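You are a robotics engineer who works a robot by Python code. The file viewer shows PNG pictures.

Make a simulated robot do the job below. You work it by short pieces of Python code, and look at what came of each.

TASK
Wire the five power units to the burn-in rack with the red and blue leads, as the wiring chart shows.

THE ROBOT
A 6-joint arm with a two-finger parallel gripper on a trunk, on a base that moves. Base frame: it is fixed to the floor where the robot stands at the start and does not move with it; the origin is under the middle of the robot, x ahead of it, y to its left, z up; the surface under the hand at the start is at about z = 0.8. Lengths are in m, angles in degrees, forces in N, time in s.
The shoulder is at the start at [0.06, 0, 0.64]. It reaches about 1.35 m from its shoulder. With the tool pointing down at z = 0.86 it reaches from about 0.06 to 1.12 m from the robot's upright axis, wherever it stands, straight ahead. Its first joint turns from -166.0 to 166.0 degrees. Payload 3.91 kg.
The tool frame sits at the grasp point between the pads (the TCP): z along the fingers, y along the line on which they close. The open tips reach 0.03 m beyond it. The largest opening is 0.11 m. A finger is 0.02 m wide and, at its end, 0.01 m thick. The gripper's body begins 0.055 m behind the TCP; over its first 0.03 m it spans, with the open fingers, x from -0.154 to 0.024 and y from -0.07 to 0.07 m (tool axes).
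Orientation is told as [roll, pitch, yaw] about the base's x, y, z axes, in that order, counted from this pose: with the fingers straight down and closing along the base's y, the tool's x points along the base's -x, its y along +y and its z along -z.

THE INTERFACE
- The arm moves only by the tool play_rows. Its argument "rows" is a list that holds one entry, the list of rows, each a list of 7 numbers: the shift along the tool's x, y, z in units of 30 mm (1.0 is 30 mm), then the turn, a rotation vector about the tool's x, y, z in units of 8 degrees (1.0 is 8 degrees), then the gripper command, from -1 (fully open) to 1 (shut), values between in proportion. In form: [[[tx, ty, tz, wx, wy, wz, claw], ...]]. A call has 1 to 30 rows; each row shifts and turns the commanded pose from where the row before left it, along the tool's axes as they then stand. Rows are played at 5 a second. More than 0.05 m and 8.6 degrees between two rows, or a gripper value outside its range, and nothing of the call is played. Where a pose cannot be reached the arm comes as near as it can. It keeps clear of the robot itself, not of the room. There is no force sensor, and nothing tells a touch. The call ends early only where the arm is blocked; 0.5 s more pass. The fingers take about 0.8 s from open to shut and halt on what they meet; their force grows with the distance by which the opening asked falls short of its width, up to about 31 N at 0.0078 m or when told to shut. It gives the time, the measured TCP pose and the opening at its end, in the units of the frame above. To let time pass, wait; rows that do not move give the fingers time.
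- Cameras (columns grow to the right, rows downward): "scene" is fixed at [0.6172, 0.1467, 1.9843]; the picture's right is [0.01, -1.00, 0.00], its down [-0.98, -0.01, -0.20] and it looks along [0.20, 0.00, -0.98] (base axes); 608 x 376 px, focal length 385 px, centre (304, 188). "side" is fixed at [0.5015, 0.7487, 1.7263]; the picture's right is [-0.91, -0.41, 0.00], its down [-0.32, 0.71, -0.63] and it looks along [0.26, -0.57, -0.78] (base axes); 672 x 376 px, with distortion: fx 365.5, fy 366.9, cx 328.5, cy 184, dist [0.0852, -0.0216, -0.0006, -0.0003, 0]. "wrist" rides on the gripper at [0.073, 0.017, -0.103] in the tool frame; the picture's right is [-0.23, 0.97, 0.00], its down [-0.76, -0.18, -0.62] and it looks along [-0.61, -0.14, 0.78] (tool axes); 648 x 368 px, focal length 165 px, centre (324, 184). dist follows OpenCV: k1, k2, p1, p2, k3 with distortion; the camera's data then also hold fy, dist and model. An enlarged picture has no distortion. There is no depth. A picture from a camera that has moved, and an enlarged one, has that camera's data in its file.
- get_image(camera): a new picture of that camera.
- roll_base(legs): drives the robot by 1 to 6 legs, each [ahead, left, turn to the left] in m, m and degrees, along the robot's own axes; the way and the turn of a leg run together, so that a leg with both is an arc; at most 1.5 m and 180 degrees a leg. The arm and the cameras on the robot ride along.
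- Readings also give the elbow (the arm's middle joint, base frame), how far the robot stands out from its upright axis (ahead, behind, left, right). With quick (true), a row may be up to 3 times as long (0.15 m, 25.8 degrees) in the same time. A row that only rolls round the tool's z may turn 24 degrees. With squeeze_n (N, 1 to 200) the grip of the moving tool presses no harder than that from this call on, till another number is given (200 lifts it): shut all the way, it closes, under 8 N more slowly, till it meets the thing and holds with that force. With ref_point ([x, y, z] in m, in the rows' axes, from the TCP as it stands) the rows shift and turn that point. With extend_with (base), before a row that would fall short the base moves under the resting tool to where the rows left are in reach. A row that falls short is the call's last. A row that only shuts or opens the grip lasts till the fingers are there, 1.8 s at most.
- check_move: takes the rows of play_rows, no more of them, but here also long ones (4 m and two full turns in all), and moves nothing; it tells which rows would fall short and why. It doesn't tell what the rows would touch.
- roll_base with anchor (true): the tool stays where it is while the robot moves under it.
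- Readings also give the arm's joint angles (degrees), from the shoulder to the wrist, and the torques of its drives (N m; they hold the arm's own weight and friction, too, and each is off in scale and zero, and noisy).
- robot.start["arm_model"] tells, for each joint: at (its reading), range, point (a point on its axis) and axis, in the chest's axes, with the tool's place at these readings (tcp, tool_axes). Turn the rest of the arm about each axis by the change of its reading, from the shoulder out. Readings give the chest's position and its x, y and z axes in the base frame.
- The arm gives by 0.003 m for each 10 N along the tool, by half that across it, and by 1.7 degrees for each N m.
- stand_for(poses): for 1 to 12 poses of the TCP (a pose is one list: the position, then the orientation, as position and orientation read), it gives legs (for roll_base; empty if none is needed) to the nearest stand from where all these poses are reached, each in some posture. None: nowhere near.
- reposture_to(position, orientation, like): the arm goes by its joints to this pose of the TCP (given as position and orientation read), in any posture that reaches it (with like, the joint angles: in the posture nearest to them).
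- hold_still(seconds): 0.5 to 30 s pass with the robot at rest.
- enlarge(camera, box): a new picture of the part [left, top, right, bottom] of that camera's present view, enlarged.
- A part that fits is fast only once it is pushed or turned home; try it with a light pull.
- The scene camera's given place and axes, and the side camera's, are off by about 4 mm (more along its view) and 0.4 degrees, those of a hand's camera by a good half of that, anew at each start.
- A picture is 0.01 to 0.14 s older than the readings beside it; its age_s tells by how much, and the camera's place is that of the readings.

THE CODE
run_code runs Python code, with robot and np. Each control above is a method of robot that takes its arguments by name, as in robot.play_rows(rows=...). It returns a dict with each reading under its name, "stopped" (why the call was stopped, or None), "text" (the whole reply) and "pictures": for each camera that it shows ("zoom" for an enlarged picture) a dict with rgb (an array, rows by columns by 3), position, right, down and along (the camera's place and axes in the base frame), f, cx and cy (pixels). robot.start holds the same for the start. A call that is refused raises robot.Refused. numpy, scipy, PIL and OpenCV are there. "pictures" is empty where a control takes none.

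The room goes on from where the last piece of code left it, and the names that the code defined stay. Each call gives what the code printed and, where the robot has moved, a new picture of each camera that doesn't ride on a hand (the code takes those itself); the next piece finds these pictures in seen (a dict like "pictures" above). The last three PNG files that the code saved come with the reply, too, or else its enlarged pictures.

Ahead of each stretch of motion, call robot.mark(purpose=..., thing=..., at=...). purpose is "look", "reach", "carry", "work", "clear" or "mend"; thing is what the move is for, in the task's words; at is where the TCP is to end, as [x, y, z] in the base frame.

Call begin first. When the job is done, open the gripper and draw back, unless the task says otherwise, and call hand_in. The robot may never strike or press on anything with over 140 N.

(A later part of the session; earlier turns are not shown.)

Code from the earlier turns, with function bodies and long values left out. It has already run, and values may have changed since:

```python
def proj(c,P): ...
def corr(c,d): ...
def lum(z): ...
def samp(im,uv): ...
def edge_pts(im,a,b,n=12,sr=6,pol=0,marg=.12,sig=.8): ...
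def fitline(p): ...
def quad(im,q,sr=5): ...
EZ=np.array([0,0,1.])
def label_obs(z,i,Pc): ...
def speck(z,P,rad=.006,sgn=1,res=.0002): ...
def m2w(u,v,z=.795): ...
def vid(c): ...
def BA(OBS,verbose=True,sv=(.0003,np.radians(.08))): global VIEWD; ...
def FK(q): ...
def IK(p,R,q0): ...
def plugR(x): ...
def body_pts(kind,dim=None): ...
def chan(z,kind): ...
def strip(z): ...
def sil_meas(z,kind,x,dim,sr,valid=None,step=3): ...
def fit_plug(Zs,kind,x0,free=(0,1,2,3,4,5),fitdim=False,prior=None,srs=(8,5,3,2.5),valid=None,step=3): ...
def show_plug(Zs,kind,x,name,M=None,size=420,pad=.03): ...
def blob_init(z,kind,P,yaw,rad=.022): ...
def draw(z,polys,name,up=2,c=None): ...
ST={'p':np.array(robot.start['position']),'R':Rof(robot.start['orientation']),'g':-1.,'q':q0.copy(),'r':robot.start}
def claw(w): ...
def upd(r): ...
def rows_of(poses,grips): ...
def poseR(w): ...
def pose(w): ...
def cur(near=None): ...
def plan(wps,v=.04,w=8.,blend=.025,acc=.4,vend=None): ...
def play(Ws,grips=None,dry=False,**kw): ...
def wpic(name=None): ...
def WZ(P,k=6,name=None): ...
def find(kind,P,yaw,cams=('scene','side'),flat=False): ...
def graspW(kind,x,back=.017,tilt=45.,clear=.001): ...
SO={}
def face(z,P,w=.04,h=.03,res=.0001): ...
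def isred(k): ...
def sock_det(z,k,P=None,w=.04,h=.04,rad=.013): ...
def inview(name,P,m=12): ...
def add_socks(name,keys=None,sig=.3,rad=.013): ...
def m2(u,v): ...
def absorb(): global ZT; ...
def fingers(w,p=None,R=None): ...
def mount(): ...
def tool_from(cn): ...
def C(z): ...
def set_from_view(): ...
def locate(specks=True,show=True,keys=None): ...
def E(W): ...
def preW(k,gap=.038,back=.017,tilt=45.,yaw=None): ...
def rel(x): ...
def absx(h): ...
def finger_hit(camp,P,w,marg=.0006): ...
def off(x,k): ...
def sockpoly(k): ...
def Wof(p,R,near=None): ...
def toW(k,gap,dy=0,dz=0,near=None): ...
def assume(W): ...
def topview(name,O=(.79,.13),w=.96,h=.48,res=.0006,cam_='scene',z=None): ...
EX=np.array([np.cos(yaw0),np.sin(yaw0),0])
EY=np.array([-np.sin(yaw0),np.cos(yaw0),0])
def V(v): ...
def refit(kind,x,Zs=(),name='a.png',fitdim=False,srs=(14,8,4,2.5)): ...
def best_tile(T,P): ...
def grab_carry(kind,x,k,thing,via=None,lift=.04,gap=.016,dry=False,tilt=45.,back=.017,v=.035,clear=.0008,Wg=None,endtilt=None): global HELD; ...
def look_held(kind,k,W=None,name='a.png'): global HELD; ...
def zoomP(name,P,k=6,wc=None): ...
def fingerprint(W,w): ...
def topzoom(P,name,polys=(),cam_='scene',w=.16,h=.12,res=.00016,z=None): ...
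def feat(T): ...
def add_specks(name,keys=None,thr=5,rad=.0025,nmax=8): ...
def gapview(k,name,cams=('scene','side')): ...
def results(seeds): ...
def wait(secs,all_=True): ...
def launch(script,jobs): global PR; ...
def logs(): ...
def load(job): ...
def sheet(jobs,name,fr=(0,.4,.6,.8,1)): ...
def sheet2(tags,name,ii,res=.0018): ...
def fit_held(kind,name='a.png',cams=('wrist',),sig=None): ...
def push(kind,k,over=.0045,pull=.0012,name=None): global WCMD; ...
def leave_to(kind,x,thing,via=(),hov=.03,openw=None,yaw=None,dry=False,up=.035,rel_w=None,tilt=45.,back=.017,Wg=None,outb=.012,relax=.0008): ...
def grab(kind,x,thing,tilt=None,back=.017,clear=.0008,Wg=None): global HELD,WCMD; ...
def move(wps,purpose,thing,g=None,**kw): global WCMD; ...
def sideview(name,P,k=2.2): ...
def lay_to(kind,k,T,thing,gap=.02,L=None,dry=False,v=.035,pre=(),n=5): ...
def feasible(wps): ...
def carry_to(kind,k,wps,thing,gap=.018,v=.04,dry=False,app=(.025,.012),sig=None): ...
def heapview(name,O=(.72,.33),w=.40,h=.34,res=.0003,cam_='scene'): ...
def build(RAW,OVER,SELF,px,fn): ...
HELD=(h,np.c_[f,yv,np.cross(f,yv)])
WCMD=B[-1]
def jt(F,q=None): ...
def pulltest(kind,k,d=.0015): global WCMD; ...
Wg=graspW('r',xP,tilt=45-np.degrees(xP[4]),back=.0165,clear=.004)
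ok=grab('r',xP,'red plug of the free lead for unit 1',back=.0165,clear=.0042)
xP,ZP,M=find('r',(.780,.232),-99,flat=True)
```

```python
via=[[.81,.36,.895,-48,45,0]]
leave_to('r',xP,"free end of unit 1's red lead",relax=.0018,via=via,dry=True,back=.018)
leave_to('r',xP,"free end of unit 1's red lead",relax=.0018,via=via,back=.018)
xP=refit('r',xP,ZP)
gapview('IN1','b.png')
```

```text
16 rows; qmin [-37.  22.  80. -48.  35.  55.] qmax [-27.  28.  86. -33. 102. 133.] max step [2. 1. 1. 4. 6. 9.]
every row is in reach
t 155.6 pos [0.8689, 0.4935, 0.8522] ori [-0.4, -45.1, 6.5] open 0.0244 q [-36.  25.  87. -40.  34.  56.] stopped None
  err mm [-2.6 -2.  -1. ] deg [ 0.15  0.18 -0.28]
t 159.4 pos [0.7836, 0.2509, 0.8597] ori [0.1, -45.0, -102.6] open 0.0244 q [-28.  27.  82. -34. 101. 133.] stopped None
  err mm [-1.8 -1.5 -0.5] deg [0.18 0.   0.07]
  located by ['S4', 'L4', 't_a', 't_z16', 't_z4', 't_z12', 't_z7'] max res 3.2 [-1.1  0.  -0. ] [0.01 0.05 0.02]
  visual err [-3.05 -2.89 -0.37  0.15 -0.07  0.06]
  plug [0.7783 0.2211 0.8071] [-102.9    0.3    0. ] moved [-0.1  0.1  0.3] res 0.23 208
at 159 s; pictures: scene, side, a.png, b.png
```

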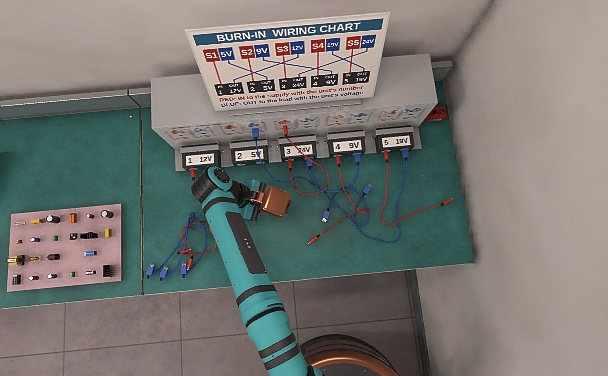

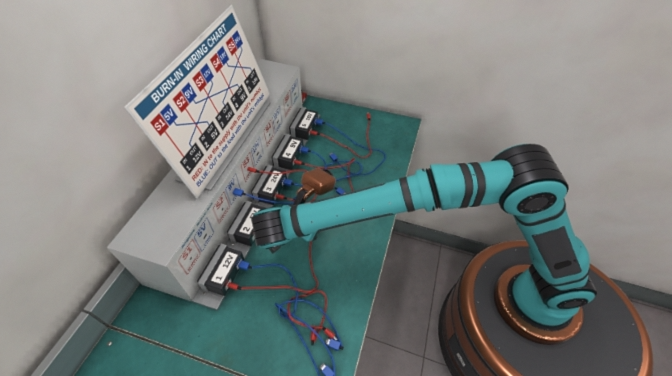

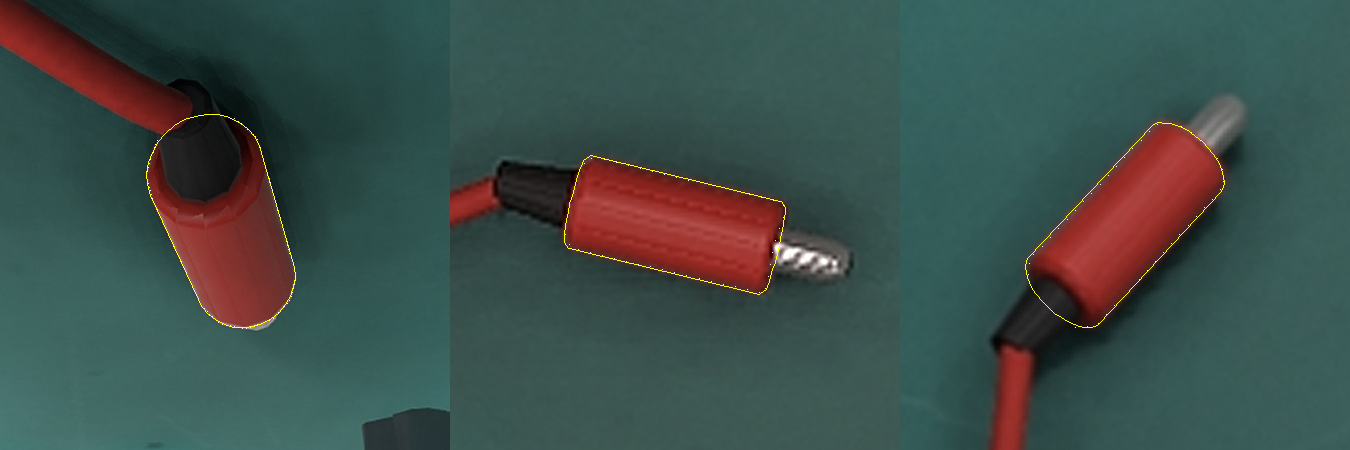

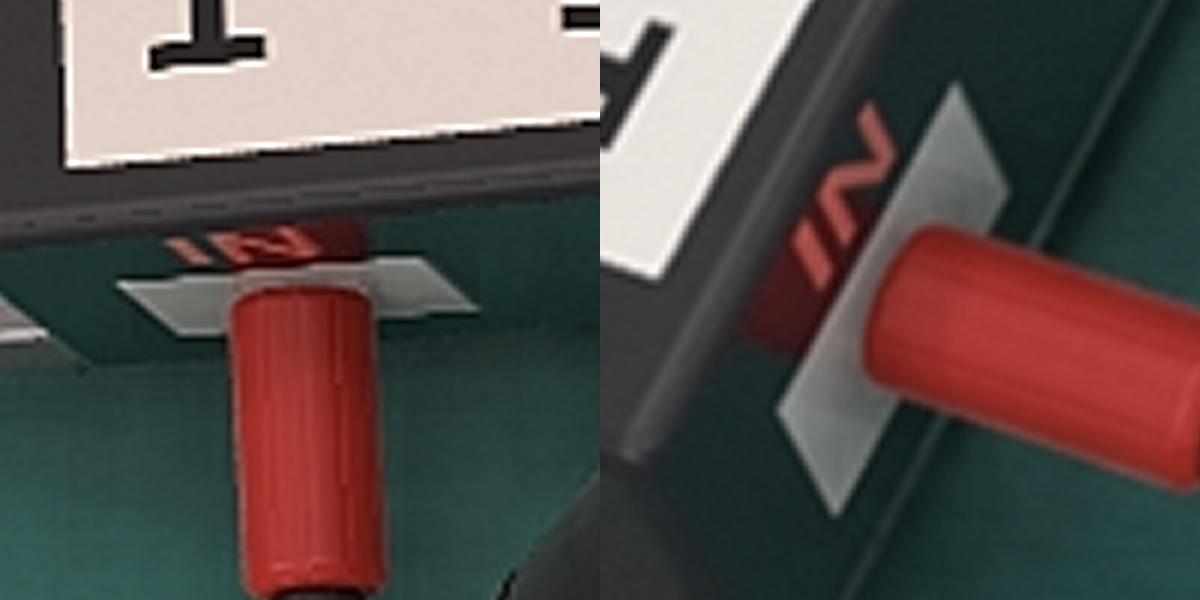

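```python
ok=grab('r',xP,"free end of unit 1's red lead",tilt=45.,back=.0175,clear=.001)
if ok:
    wps=[WCMD+V(EZ*.04),[.77,.37,1.07,-50,46,0],[.795,.565,1.09,-3,46,0],[.875,.55,.99,6,45,0]]
    carry_to('r','S1',wps,'',dry=True)
    x=carry_to('r','S1',wps,"unit 1's red lead to S1",gap=.02)
    sideview('b.png',[.82,.5,.85],k=2.5)
    z=WZ(SO['S1'],6); draw(z,[sockpoly('S1')],'c.png')
```

```text
t 160.8 pos [0.7871, 0.253, 0.8285] ori [-0.1, -45.2, -103.1] open 0.0105 q [-27.  29.  83. -33. 100. 134.] stopped None
  err mm [ 1.7  1.  -1.6] deg [-0.3   0.2  -0.07]
22 rows; qmin [-45.  19.  64. -46.  43.  43.] qmax [-27.  29.  82. -29. 102. 133.] max step [2. 2. 2. 3. 5. 6.]
every row is in reach
t 165.6 pos [0.9277, 0.5051, 0.953] ori [-0.5, -45.2, 6.3] open 0.0105 q [-34.  28.  71. -30.  43.  43.] stopped None
  err mm [ 2.3  1.9 -1. ] deg [-0.11 -0.07 -0.35]
  located by ['L1', 'IN2', 'OUT2', 'S2', 'S4'] max res 0.2 [ 0.7  0.1 -1.5] [ 0.02 -0.01 -0.09]
  visual err [ 2.32  3.14 -0.72 -0.18 -0.13 -0.42]
  held: tool pos [-7.8  -0.34 40.87] shift [-1.8 -0.6  2.2] ypr [-0.17 -0.92 -0.42] res 0.25 56
  offset from S1 [-14.58   2.18  -1.02]
at 166 s; pictures: scene, side, a.png, b.png, c.png
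```

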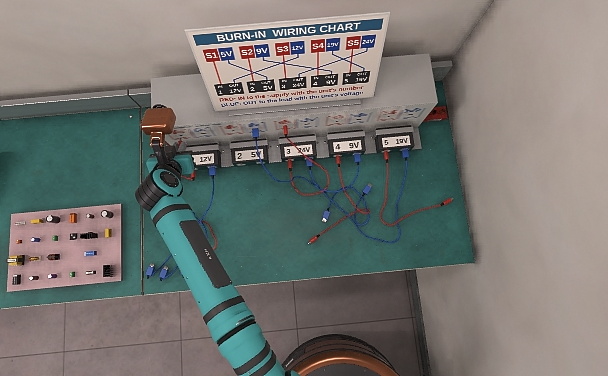

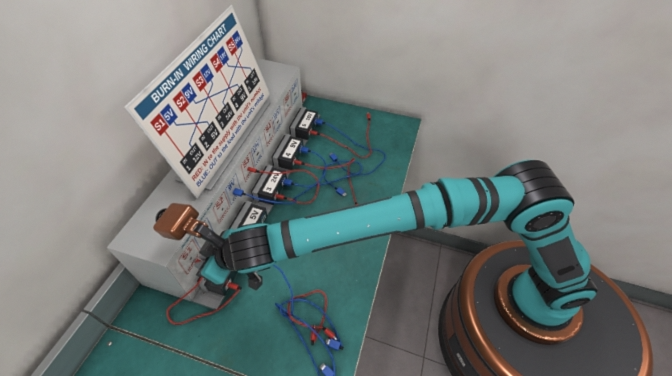

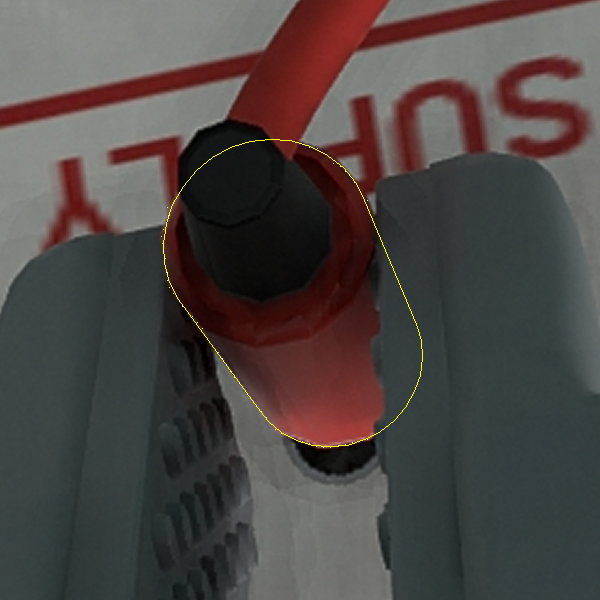

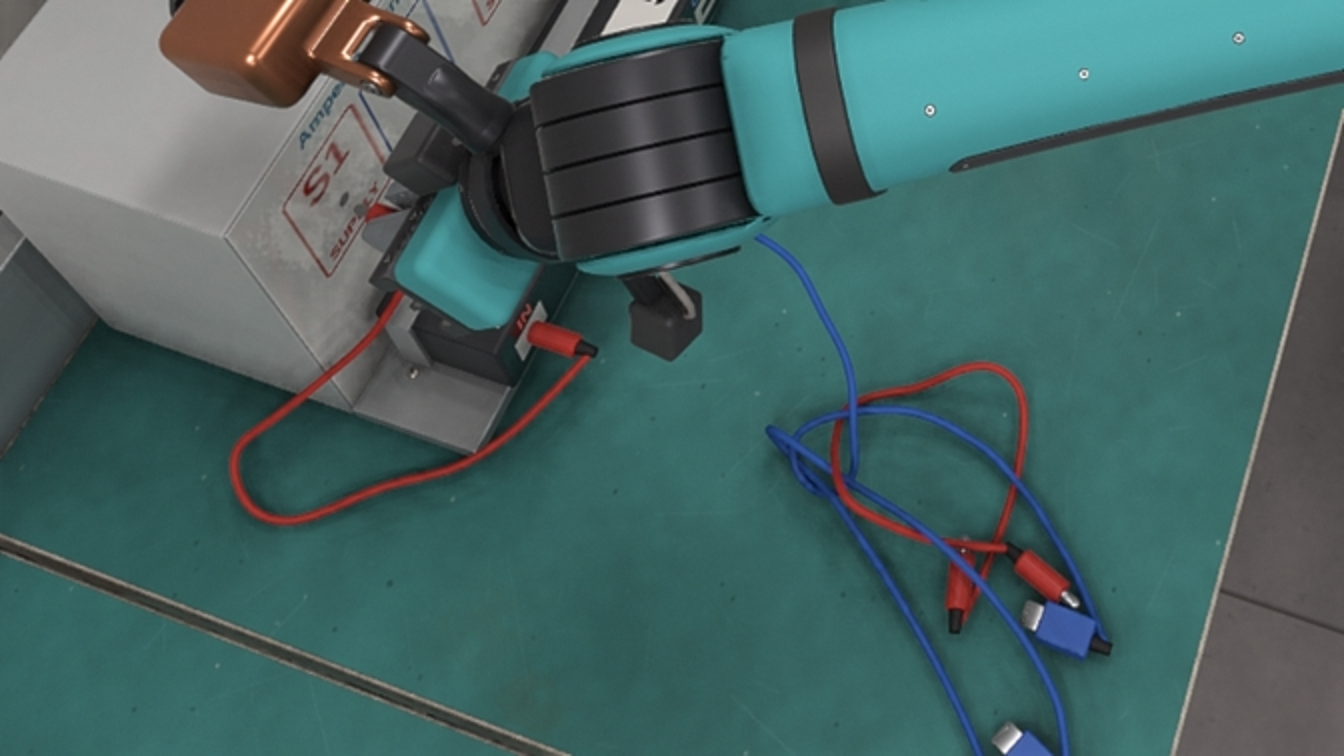

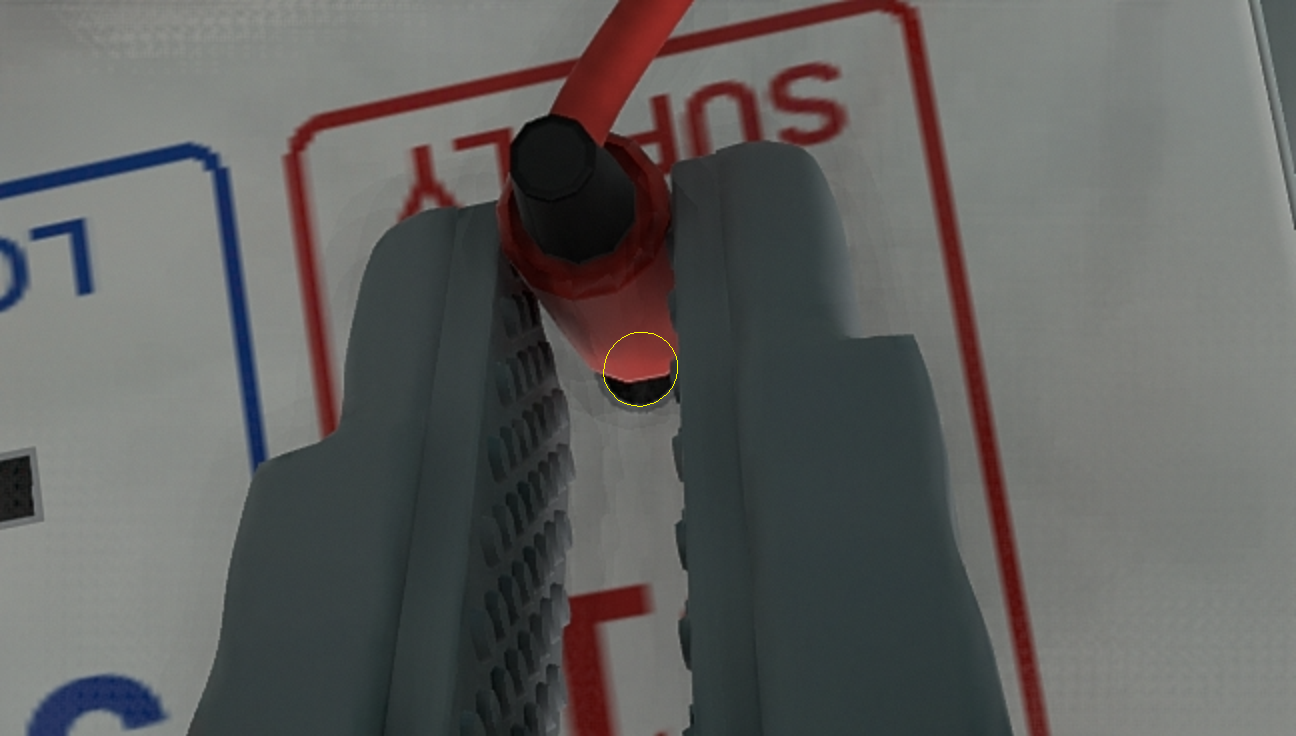

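```python
z=zoomP('side',x[:3],6); c=C(z)
f=plugR(x)[:,0]; a=np.linspace(0,2*np.pi,30); ring=lambda P,r:P+r*(np.outer(np.cos(a),EY)+np.outer(np.sin(a),EZ))
I=draw(z,[ring(x[:3],.0059),ring(x[:3]+f*.0085,.0027),sockpoly('S1')]+fingerprint(cur(),.0105),None,up=6); u,v=proj(c,x[:3])*6
I.crop((int(u-400),int(v-350),int(u+500),int(v+350))).save('a.png')
```

```text
at 166 s; pictures: a.png
```

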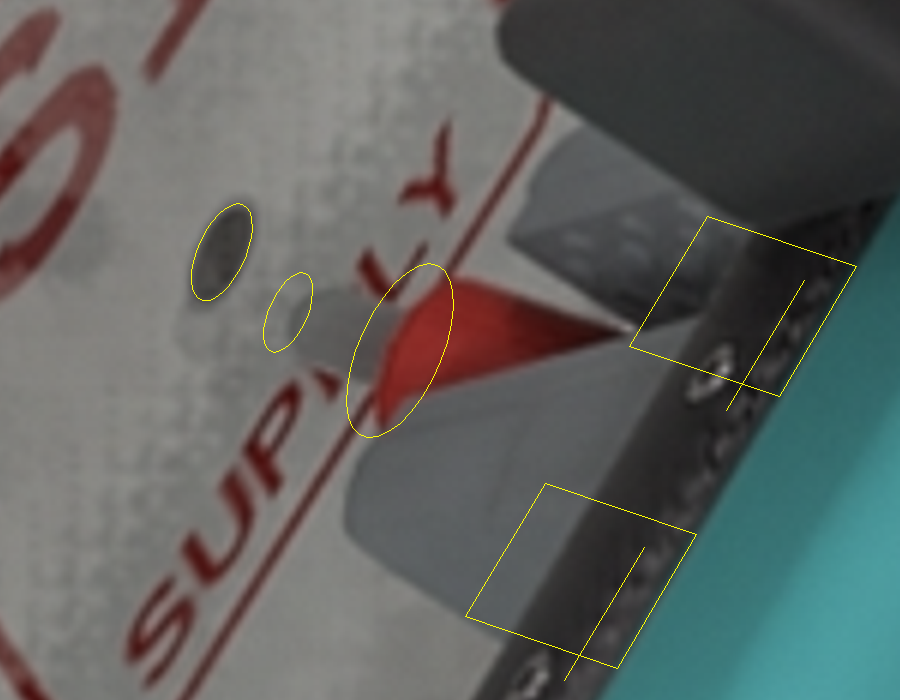

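```python
def frontcheck(x,kind,k,name,cam_='side'):
    z=zoomP(cam_,x[:3],6); c=C(z); R=plugR(x); f=R[:,0]; a=np.linspace(0,2*np.pi,30)
    if kind=='r': P=[x[:3]+.0059*(np.outer(np.cos(a),R[:,1])+np.outer(np.sin(a),R[:,2]))]
    else: P=[x[:3]+np.array([sy*.0088*R[:,1]+sz*.0048*R[:,2] for sy,sz in[(1,1),(1,-1),(-1,-1),(-1,1),(1,1)]])]
    I=draw(z,P+[sockpoly(k)],None,up=6); u,v=proj(c,x[:3])*6; I.crop((int(u-400),int(v-300),int(u+400),int(v+300))).save(name)
def depthfix(x,d):
    global HELD
    r=x[:3]-C(dict(ST['wc'],name='wrist'))['position']; y=x.copy(); y[:3]+=r/np.linalg.norm(r)*d; HELD=rel(y); return y
x2=depthfix(x,-.0023); print(off(x2,'S1'),HELD[0]); frontcheck(x2,'r','S1','a.png')
```

```text
[-16.78   2.42  -0.4 ] [-0.0067 -0.0001  0.0389]
at 166 s; pictures: a.png
```

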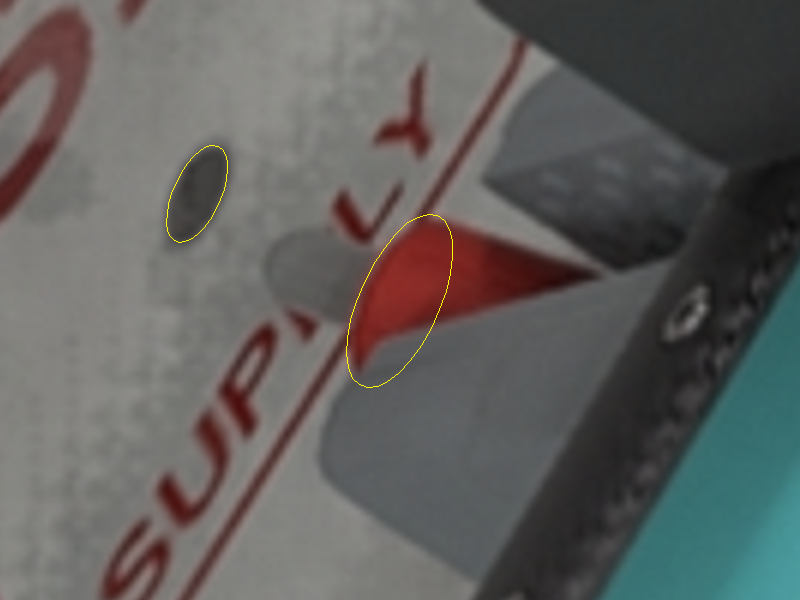

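```python
x=push('r','S1',over=.0048,pull=.0015)
print(jt(-EX*4).round(2))
gapview('S1','a.png',cams=('side',))
heapview('b.png',O=(.66,.52),w=.24,h=.2,res=.0002,cam_='side')
```

```text
t 168.0 pos [0.945, 0.505, 0.9542] ori [0.4, -44.6, 6.1] open 0.0105 q [-33.  30.  68. -27.  44.  40.] stopped None
  err mm [ 1.5 -0.1  0. ] deg [0.33 0.38 0.28]
  torque change [ 0.97 -2.04 -0.22  0.48 -0.14  0.79  0.05]
  located by ['L1', 'IN2', 'S2'] max res 0.1 [ 0.7 -0.7  0.4] [ 0.02  0.14 -0.02]
  visual err [ 0.99 -0.08 -0.44  0.34  0.32  0.24]
  held: tool pos [-6.94  0.04 38.77] shift [-0.3  0.1 -0.1] ypr [ 0.51 -0.89  0.24] res 0.26 60
  offset from S1 [-0.41  0.07 -0.09]
[-1.63 -1.05  0.7   0.31  0.52  0.  ]
at 168 s; pictures: scene, side, a.png, b.png
```

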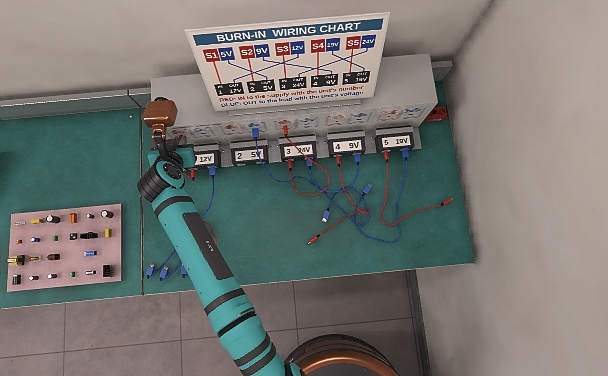

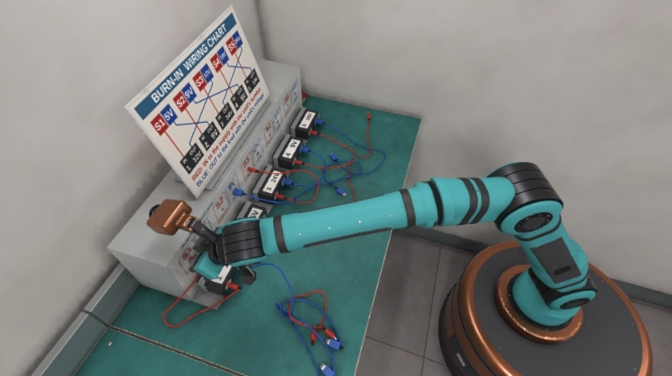

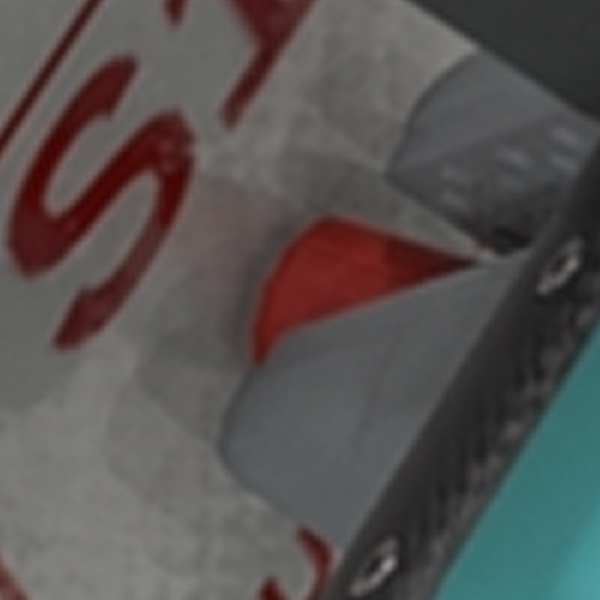

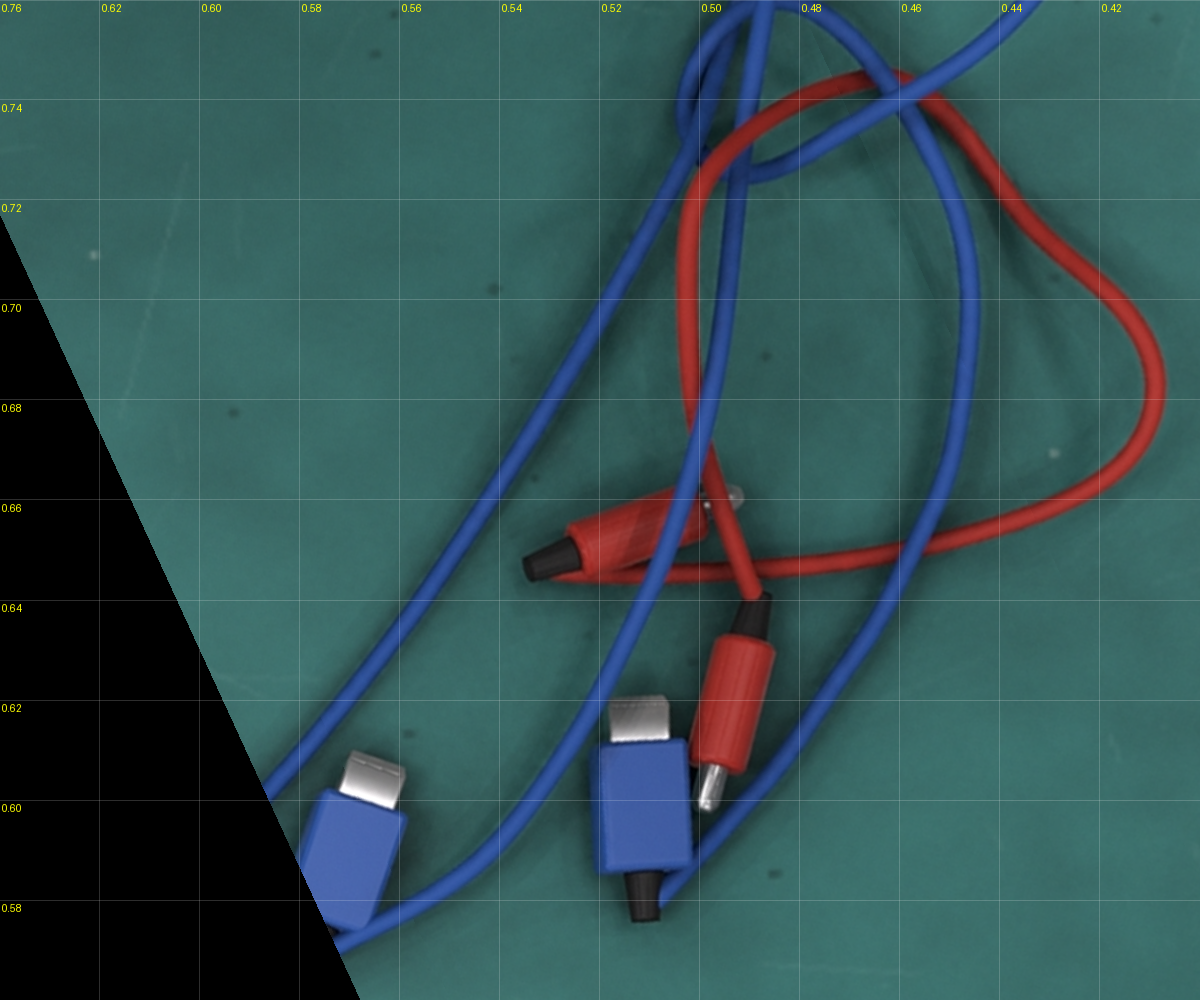

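```python
xP,ZP,M=find('r',(.619,.494),166,cams=('side',),flat=True)
Wg=graspW('r',xP,tilt=41,back=.0195,clear=.0034); print(Wg)
topzoom((.62,.495),'b.png',polys=fingerprint(Wg,.02),cam_='side',w=.1,h=.08,res=.0001)
via=[[.83,.50,.98,45,43,0],[.68,.49,.93,130,41,0]]
leave_to('r',xP,'',Wg=Wg.copy(),up=.025,outb=.03,via=via,dry=True,hov=.04)
print(feasible([WCMD+V(EZ*.025-EX*.03)]+via+[Wg+V(EZ*.04),Wg]))
```

```text
r [0.6071 0.497  0.8068] [165.8   0.    0. ] res 0.1 57
[  0.626    0.4922   0.8091 165.7884  41.       0.    ]
23 rows; qmin [ -34.   17.   68.  -27.   38. -135.] qmax [-26.  29.  84.  43. 102.  41.] max step [ 1.  3.  3. 10.  5. 14.]
every row is in reach
True
at 168 s; pictures: scene, side, b.png
```

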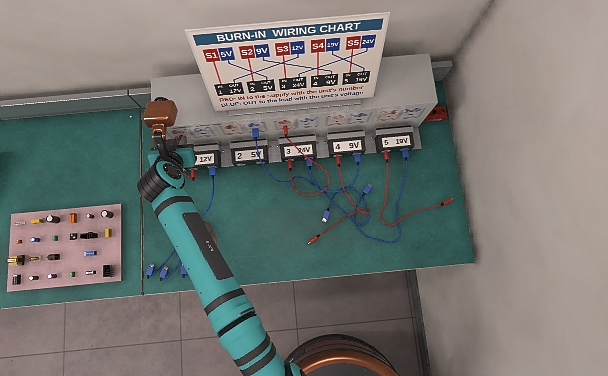

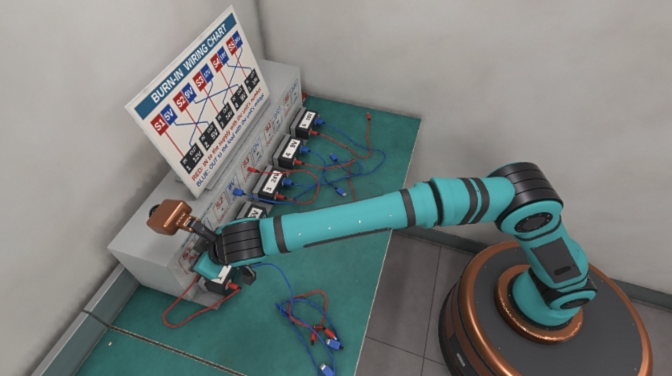

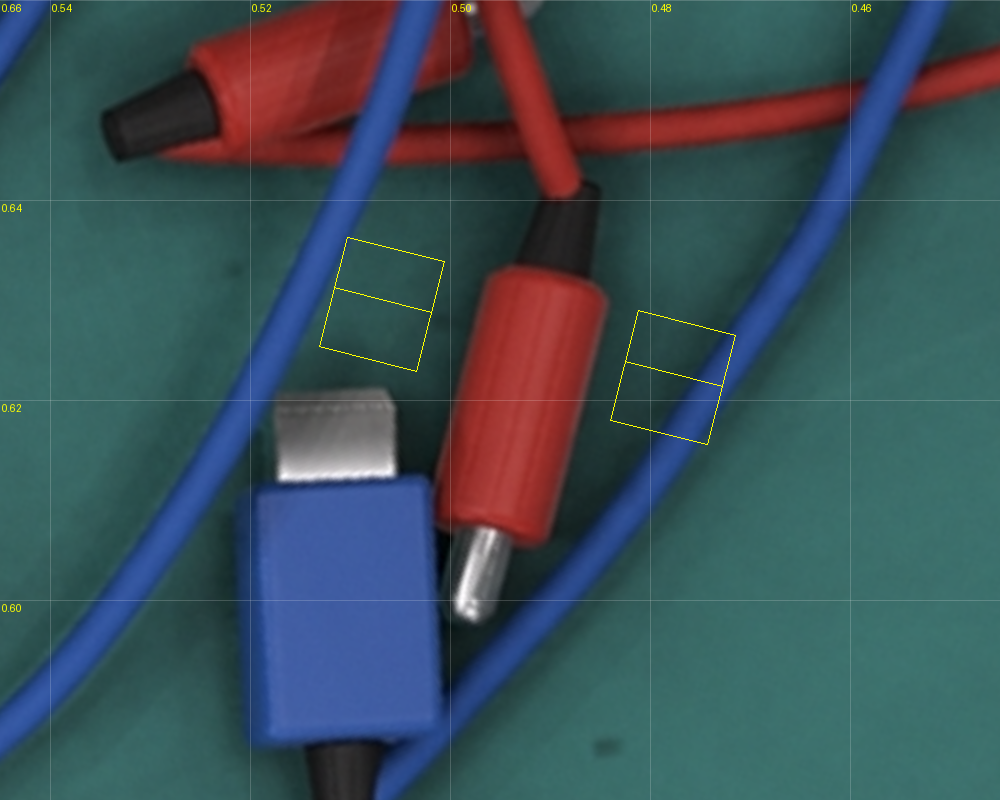

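```python
Wg=graspW('r',xP,tilt=41,back=.019,clear=.002)
leave_to('r',xP,'red plug of the lead for unit 2',Wg=Wg.copy(),up=.025,outb=.03,via=via,hov=.04,relax=.0012,openw=.0195,rel_w=.0235)
xP=refit('r',xP,ZP)
gapview('S1','b.png')
sideview('c.png',[.70,.49,.85],k=3.5)
```

```text
t 168.8 pos [0.9447, 0.5049, 0.9544] ori [0.4, -44.5, 6.1] open 0.0235 q [-33.  30.  68. -27.  44.  40.] stopped None
  err mm [-0.  -0.3  0.2] deg [0.33 0.28 0.29]
t 173.9 pos [0.6388, 0.4869, 0.8716] ori [-0.6, -41.1, 166.4] open 0.0195 q [ -33.   26.   82.   29.  101. -135.] stopped None
  err mm [ 1.2 -2.3 -0.5] deg [ 0.22  0.1  -0.45]
  located by ['t_z42'] max res 0.1 [ 0.3 -0.2 -0.1] [0.04 0.06 0.02]
  visual err [ 0.11 -1.7   0.84  0.14 -0.07 -0.4 ]
  plug [0.6077 0.4972 0.8075] [165.5   0.8   0. ] moved [0.6 0.2 0.7] res 0.27 180
at 174 s; pictures: scene, side, a.png, b.png, c.png
```

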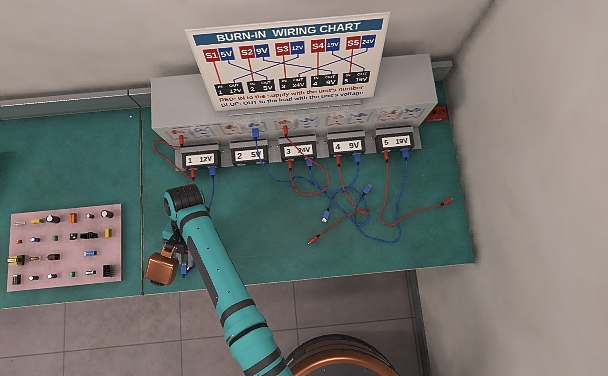

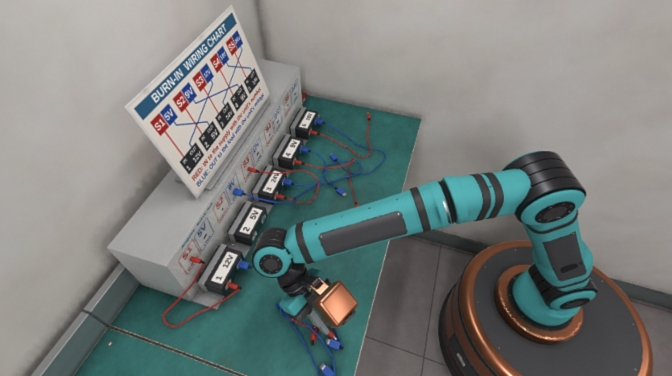

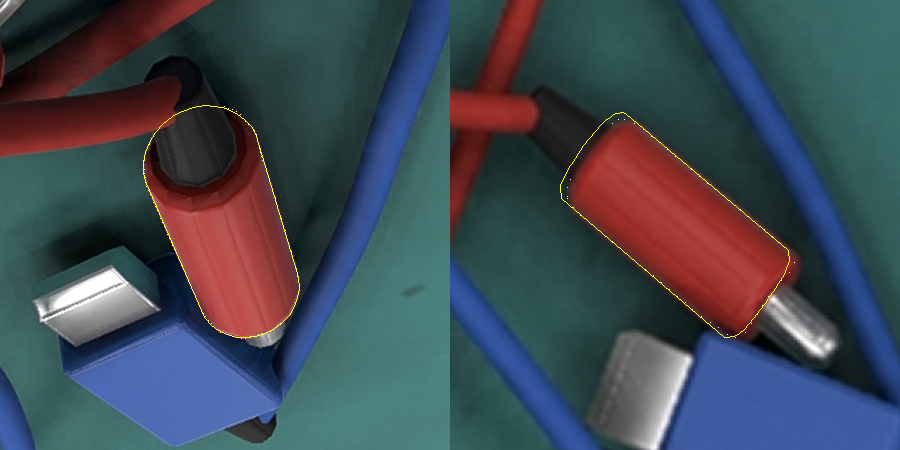

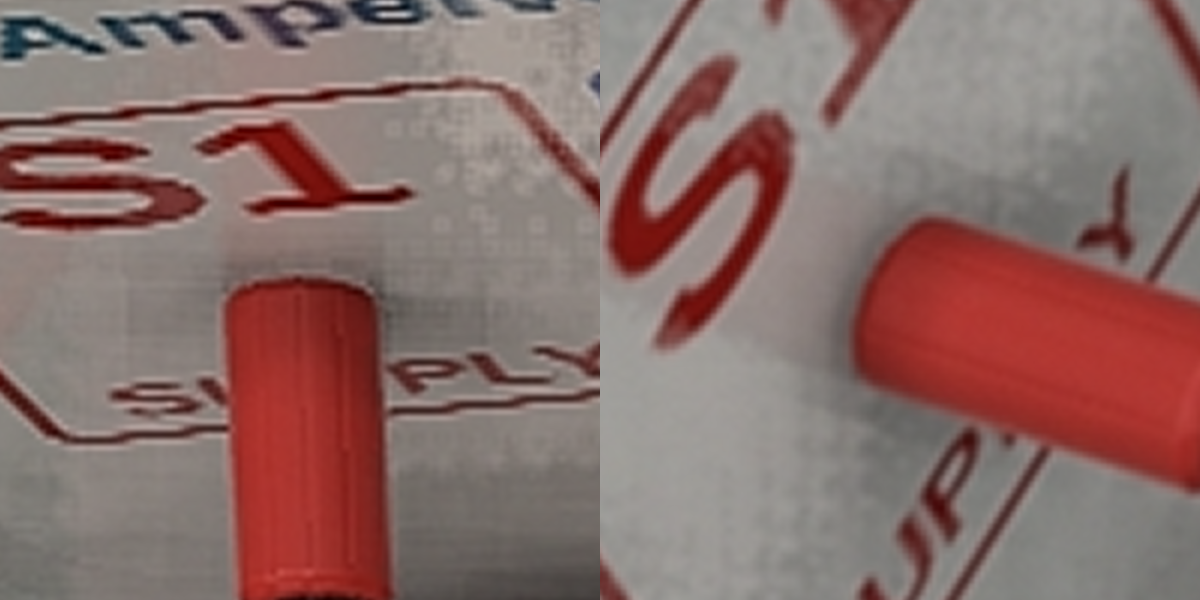

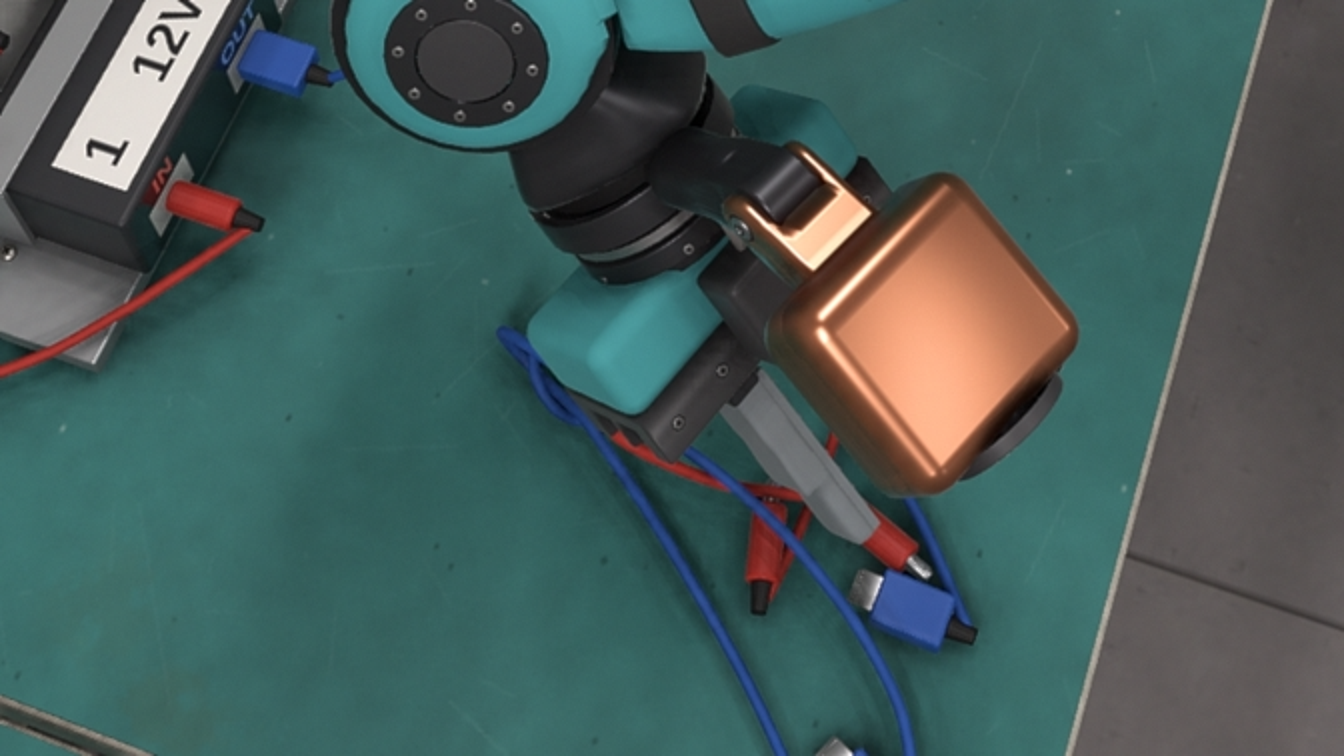

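```python
Wg=graspW('r',xP,tilt=41,back=.0185,clear=.0025); Wg[:3]+=np.array([.24,.97,0])*.0006
ok=grab('r',xP,'red plug of the lead for unit 2',Wg=Wg)
print(ok,HELD)
wpic(); WZ(xP[:3]-plugR(xP)[:,0]*.015,k=3,name='a.png')
```

```text
t 175.6 pos [0.6376, 0.4897, 0.8322] ori [0.7, -41.2, 165.0] open 0.0106 q [ -33.   27.   84.   29.   98. -136.] stopped None
  err mm [-0.3 -0.5 -0.4] deg [-0.03  0.2   0.53]
True (array([-0.0069,  0.0003,  0.0393]), array([[-0.7457,  0.    , -0.6663],
       [ 0.    ,  1.    ,  0.    ],
       [ 0.6663,  0.    , -0.7457]]))
at 176 s; pictures: scene, side, a.png
```

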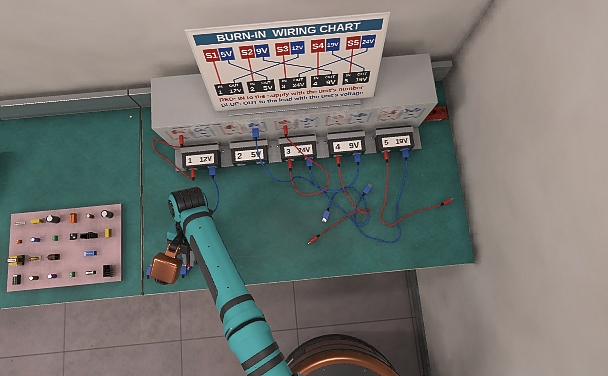

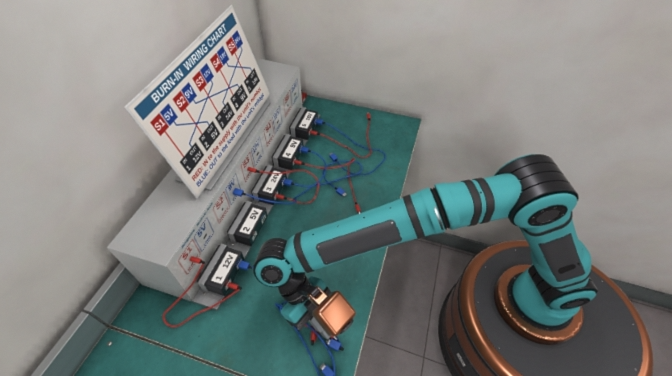

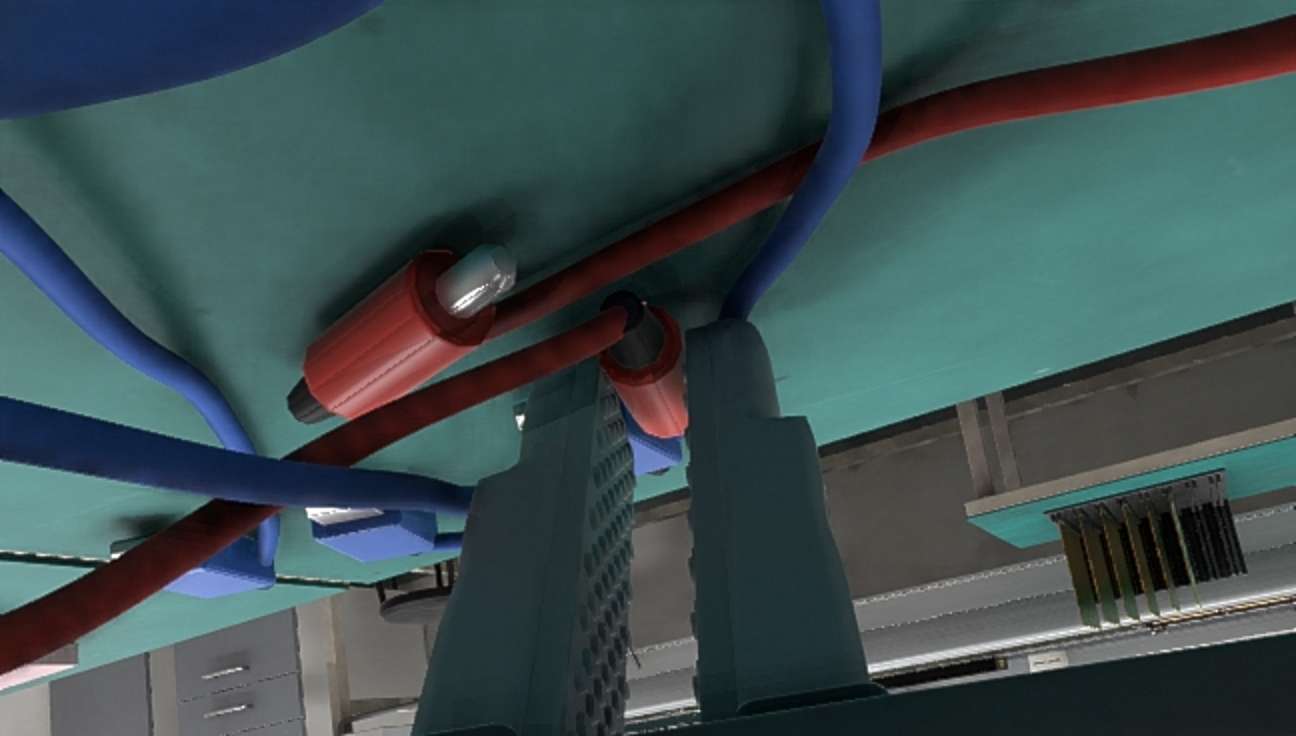

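```python
wps=[WCMD+V(EZ*.035),[.675,.445,.885,120,41.5,0],[.76,.40,.895,60,41.5,0],[.835,.355,.87,16,41.7,0]]
carry_to('r','IN2',wps,'',dry=True,gap=.02)
x=carry_to('r','IN2',wps,'red plug to unit 2 IN',gap=.02,v=.035)
sideview('b.png',[.74,.47,.82],k=3)
frontcheck(x,'r','IN2','c.png')
```

```text
24 rows; qmin [ -33.   10.   82.  -28.   27. -136.] qmax [-23.  27. 100.  45. 100.  41.] max step [ 2.  2.  2. 12.  5. 17.]
every row is in reach
t 180.9 pos [0.8666, 0.3455, 0.8522] ori [0.1, -41.9, 6.1] open 0.0106 q [-26.  18.  96. -28.  28.  40.] stopped None
  err mm [-0.7  1.6 -3.5] deg [0.12 0.12 0.07]
  located by ['OUT2', 'L4', 'S5', 'L5'] max res 1.6 [ 1.8 -2.1 -0.6] [ 0.11 -0.11 -0.11]
  visual err [ 0.39  1.03 -2.29  0.06 -0.04 -0.04]
  held: tool pos [-6.67  0.25 39.6 ] shift [ 0.2 -0.1  0.3] ypr [ 1.03 -0.31 -0.04] res 0.28 60
  offset from IN2 [-19.45   0.95  -2.69]
at 181 s; pictures: scene, side, a.png, b.png, c.png
```

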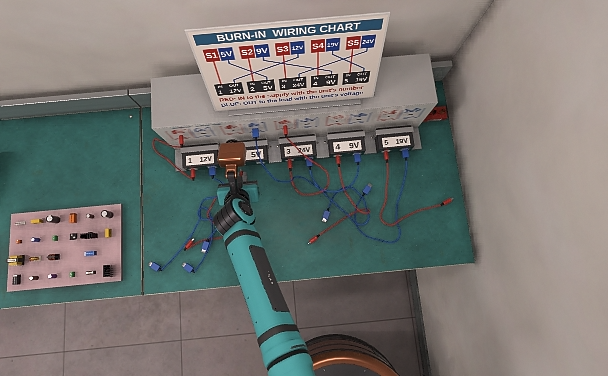

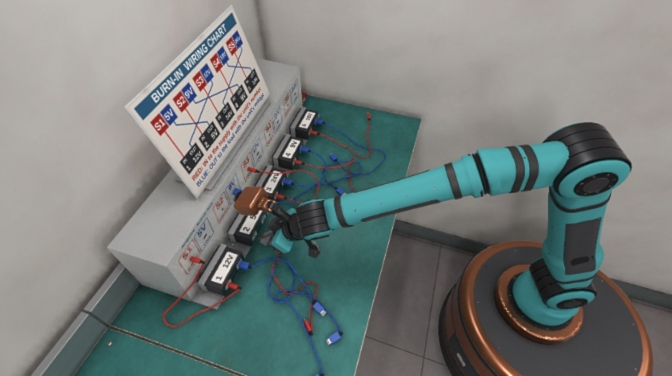

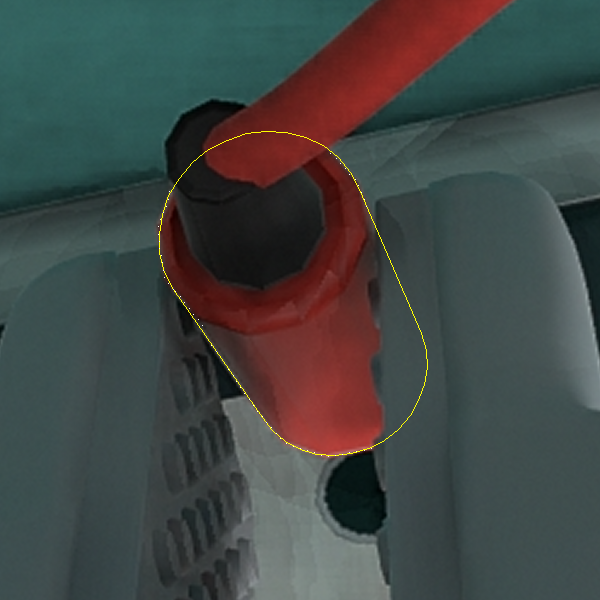

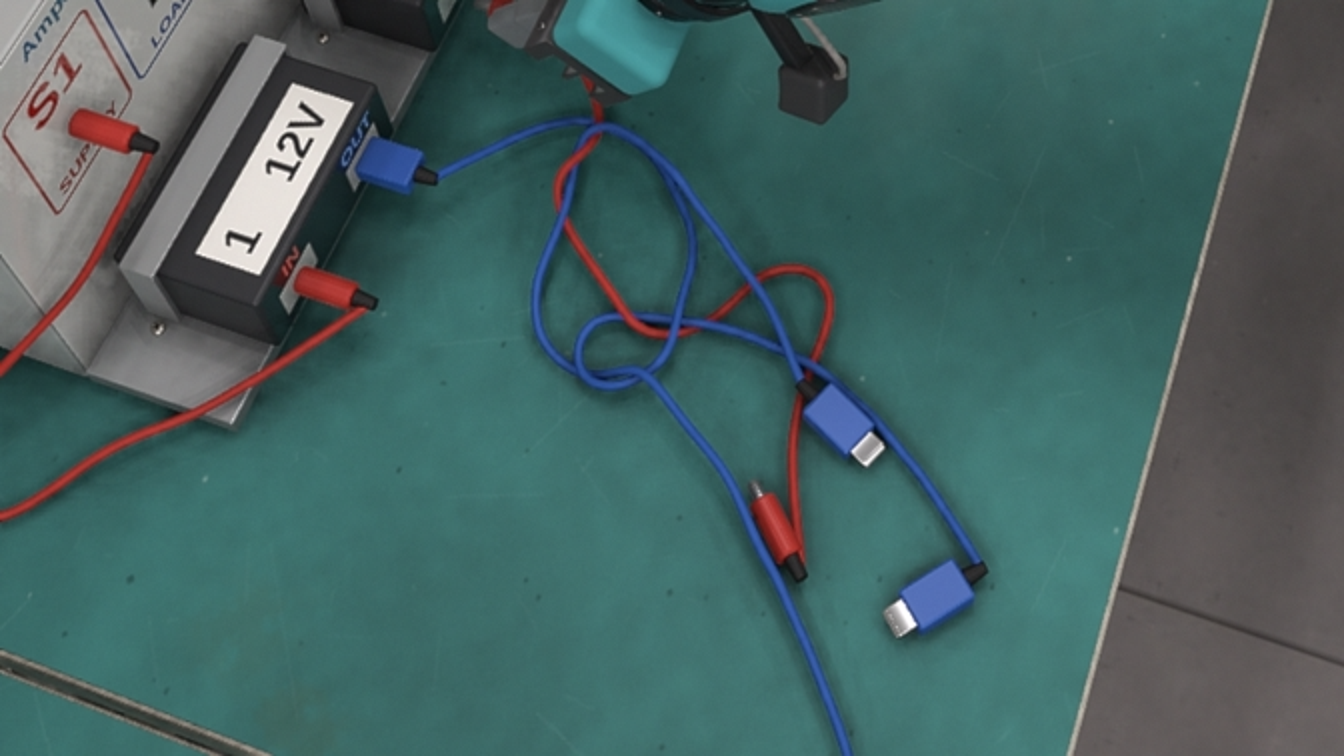

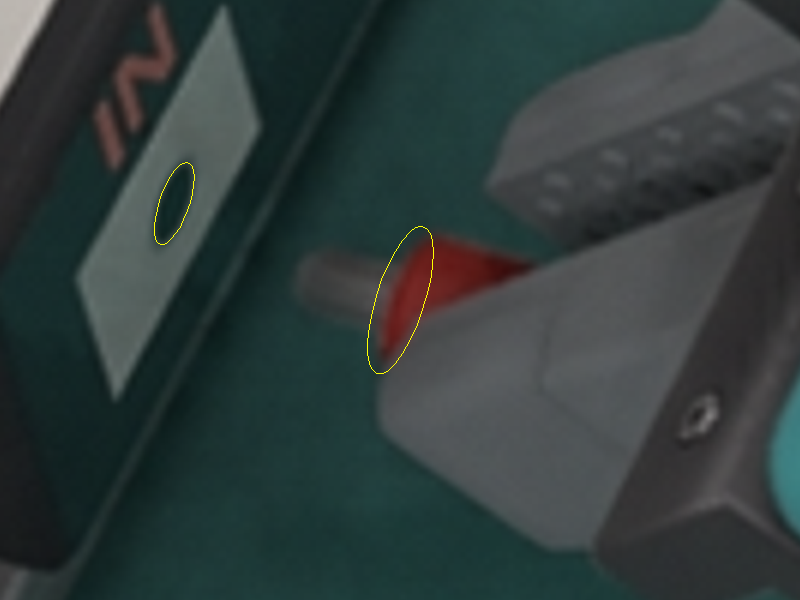

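```python
x=depthfix(x,-.0007)
x=push('r','IN2',over=.0047,pull=.0015)
print(jt(-EX*4).round(2))
gapview('IN2','a.png')
heapview('b.png',O=(.73,.47),w=.3,h=.34,res=.00028,cam_='side')
heapview('c.png',O=(.72,.50),w=.3,h=.34,res=.00028,cam_='scene')
```

```text
t 183.2 pos [0.8873, 0.3458, 0.8545] ori [0.1, -41.4, 5.3] open 0.0106 q [-26.  20.  93. -27.  30.  40.] stopped None
  err mm [ 0.9 -0.6 -1.5] deg [ 0.28 -0.04  0.08]
  torque change [-0.29 -1.29 -0.1   1.18  0.53  0.88 -0.28]
  located by ['OUT2', 'S4', 'L4', 'S5', 'L5'] max res 2.3 [0.8 0.2 0.1] [-0.07 -0.11 -0.03]
  visual err [ 2.62 -0.13 -0.27  0.15  0.15  0.02]
  held: tool pos [-6.32  0.16 39.16] shift [ 0.  -0.2  0.2] ypr [-0.26 -0.13  0.02] res 0.33 62
  offset from IN2 [ 1.2  -0.51 -0.36]
[-1.02 -0.73  1.32  0.23  0.56  0.  ]
at 183 s; pictures: scene, side, a.png, b.png, c.png
```

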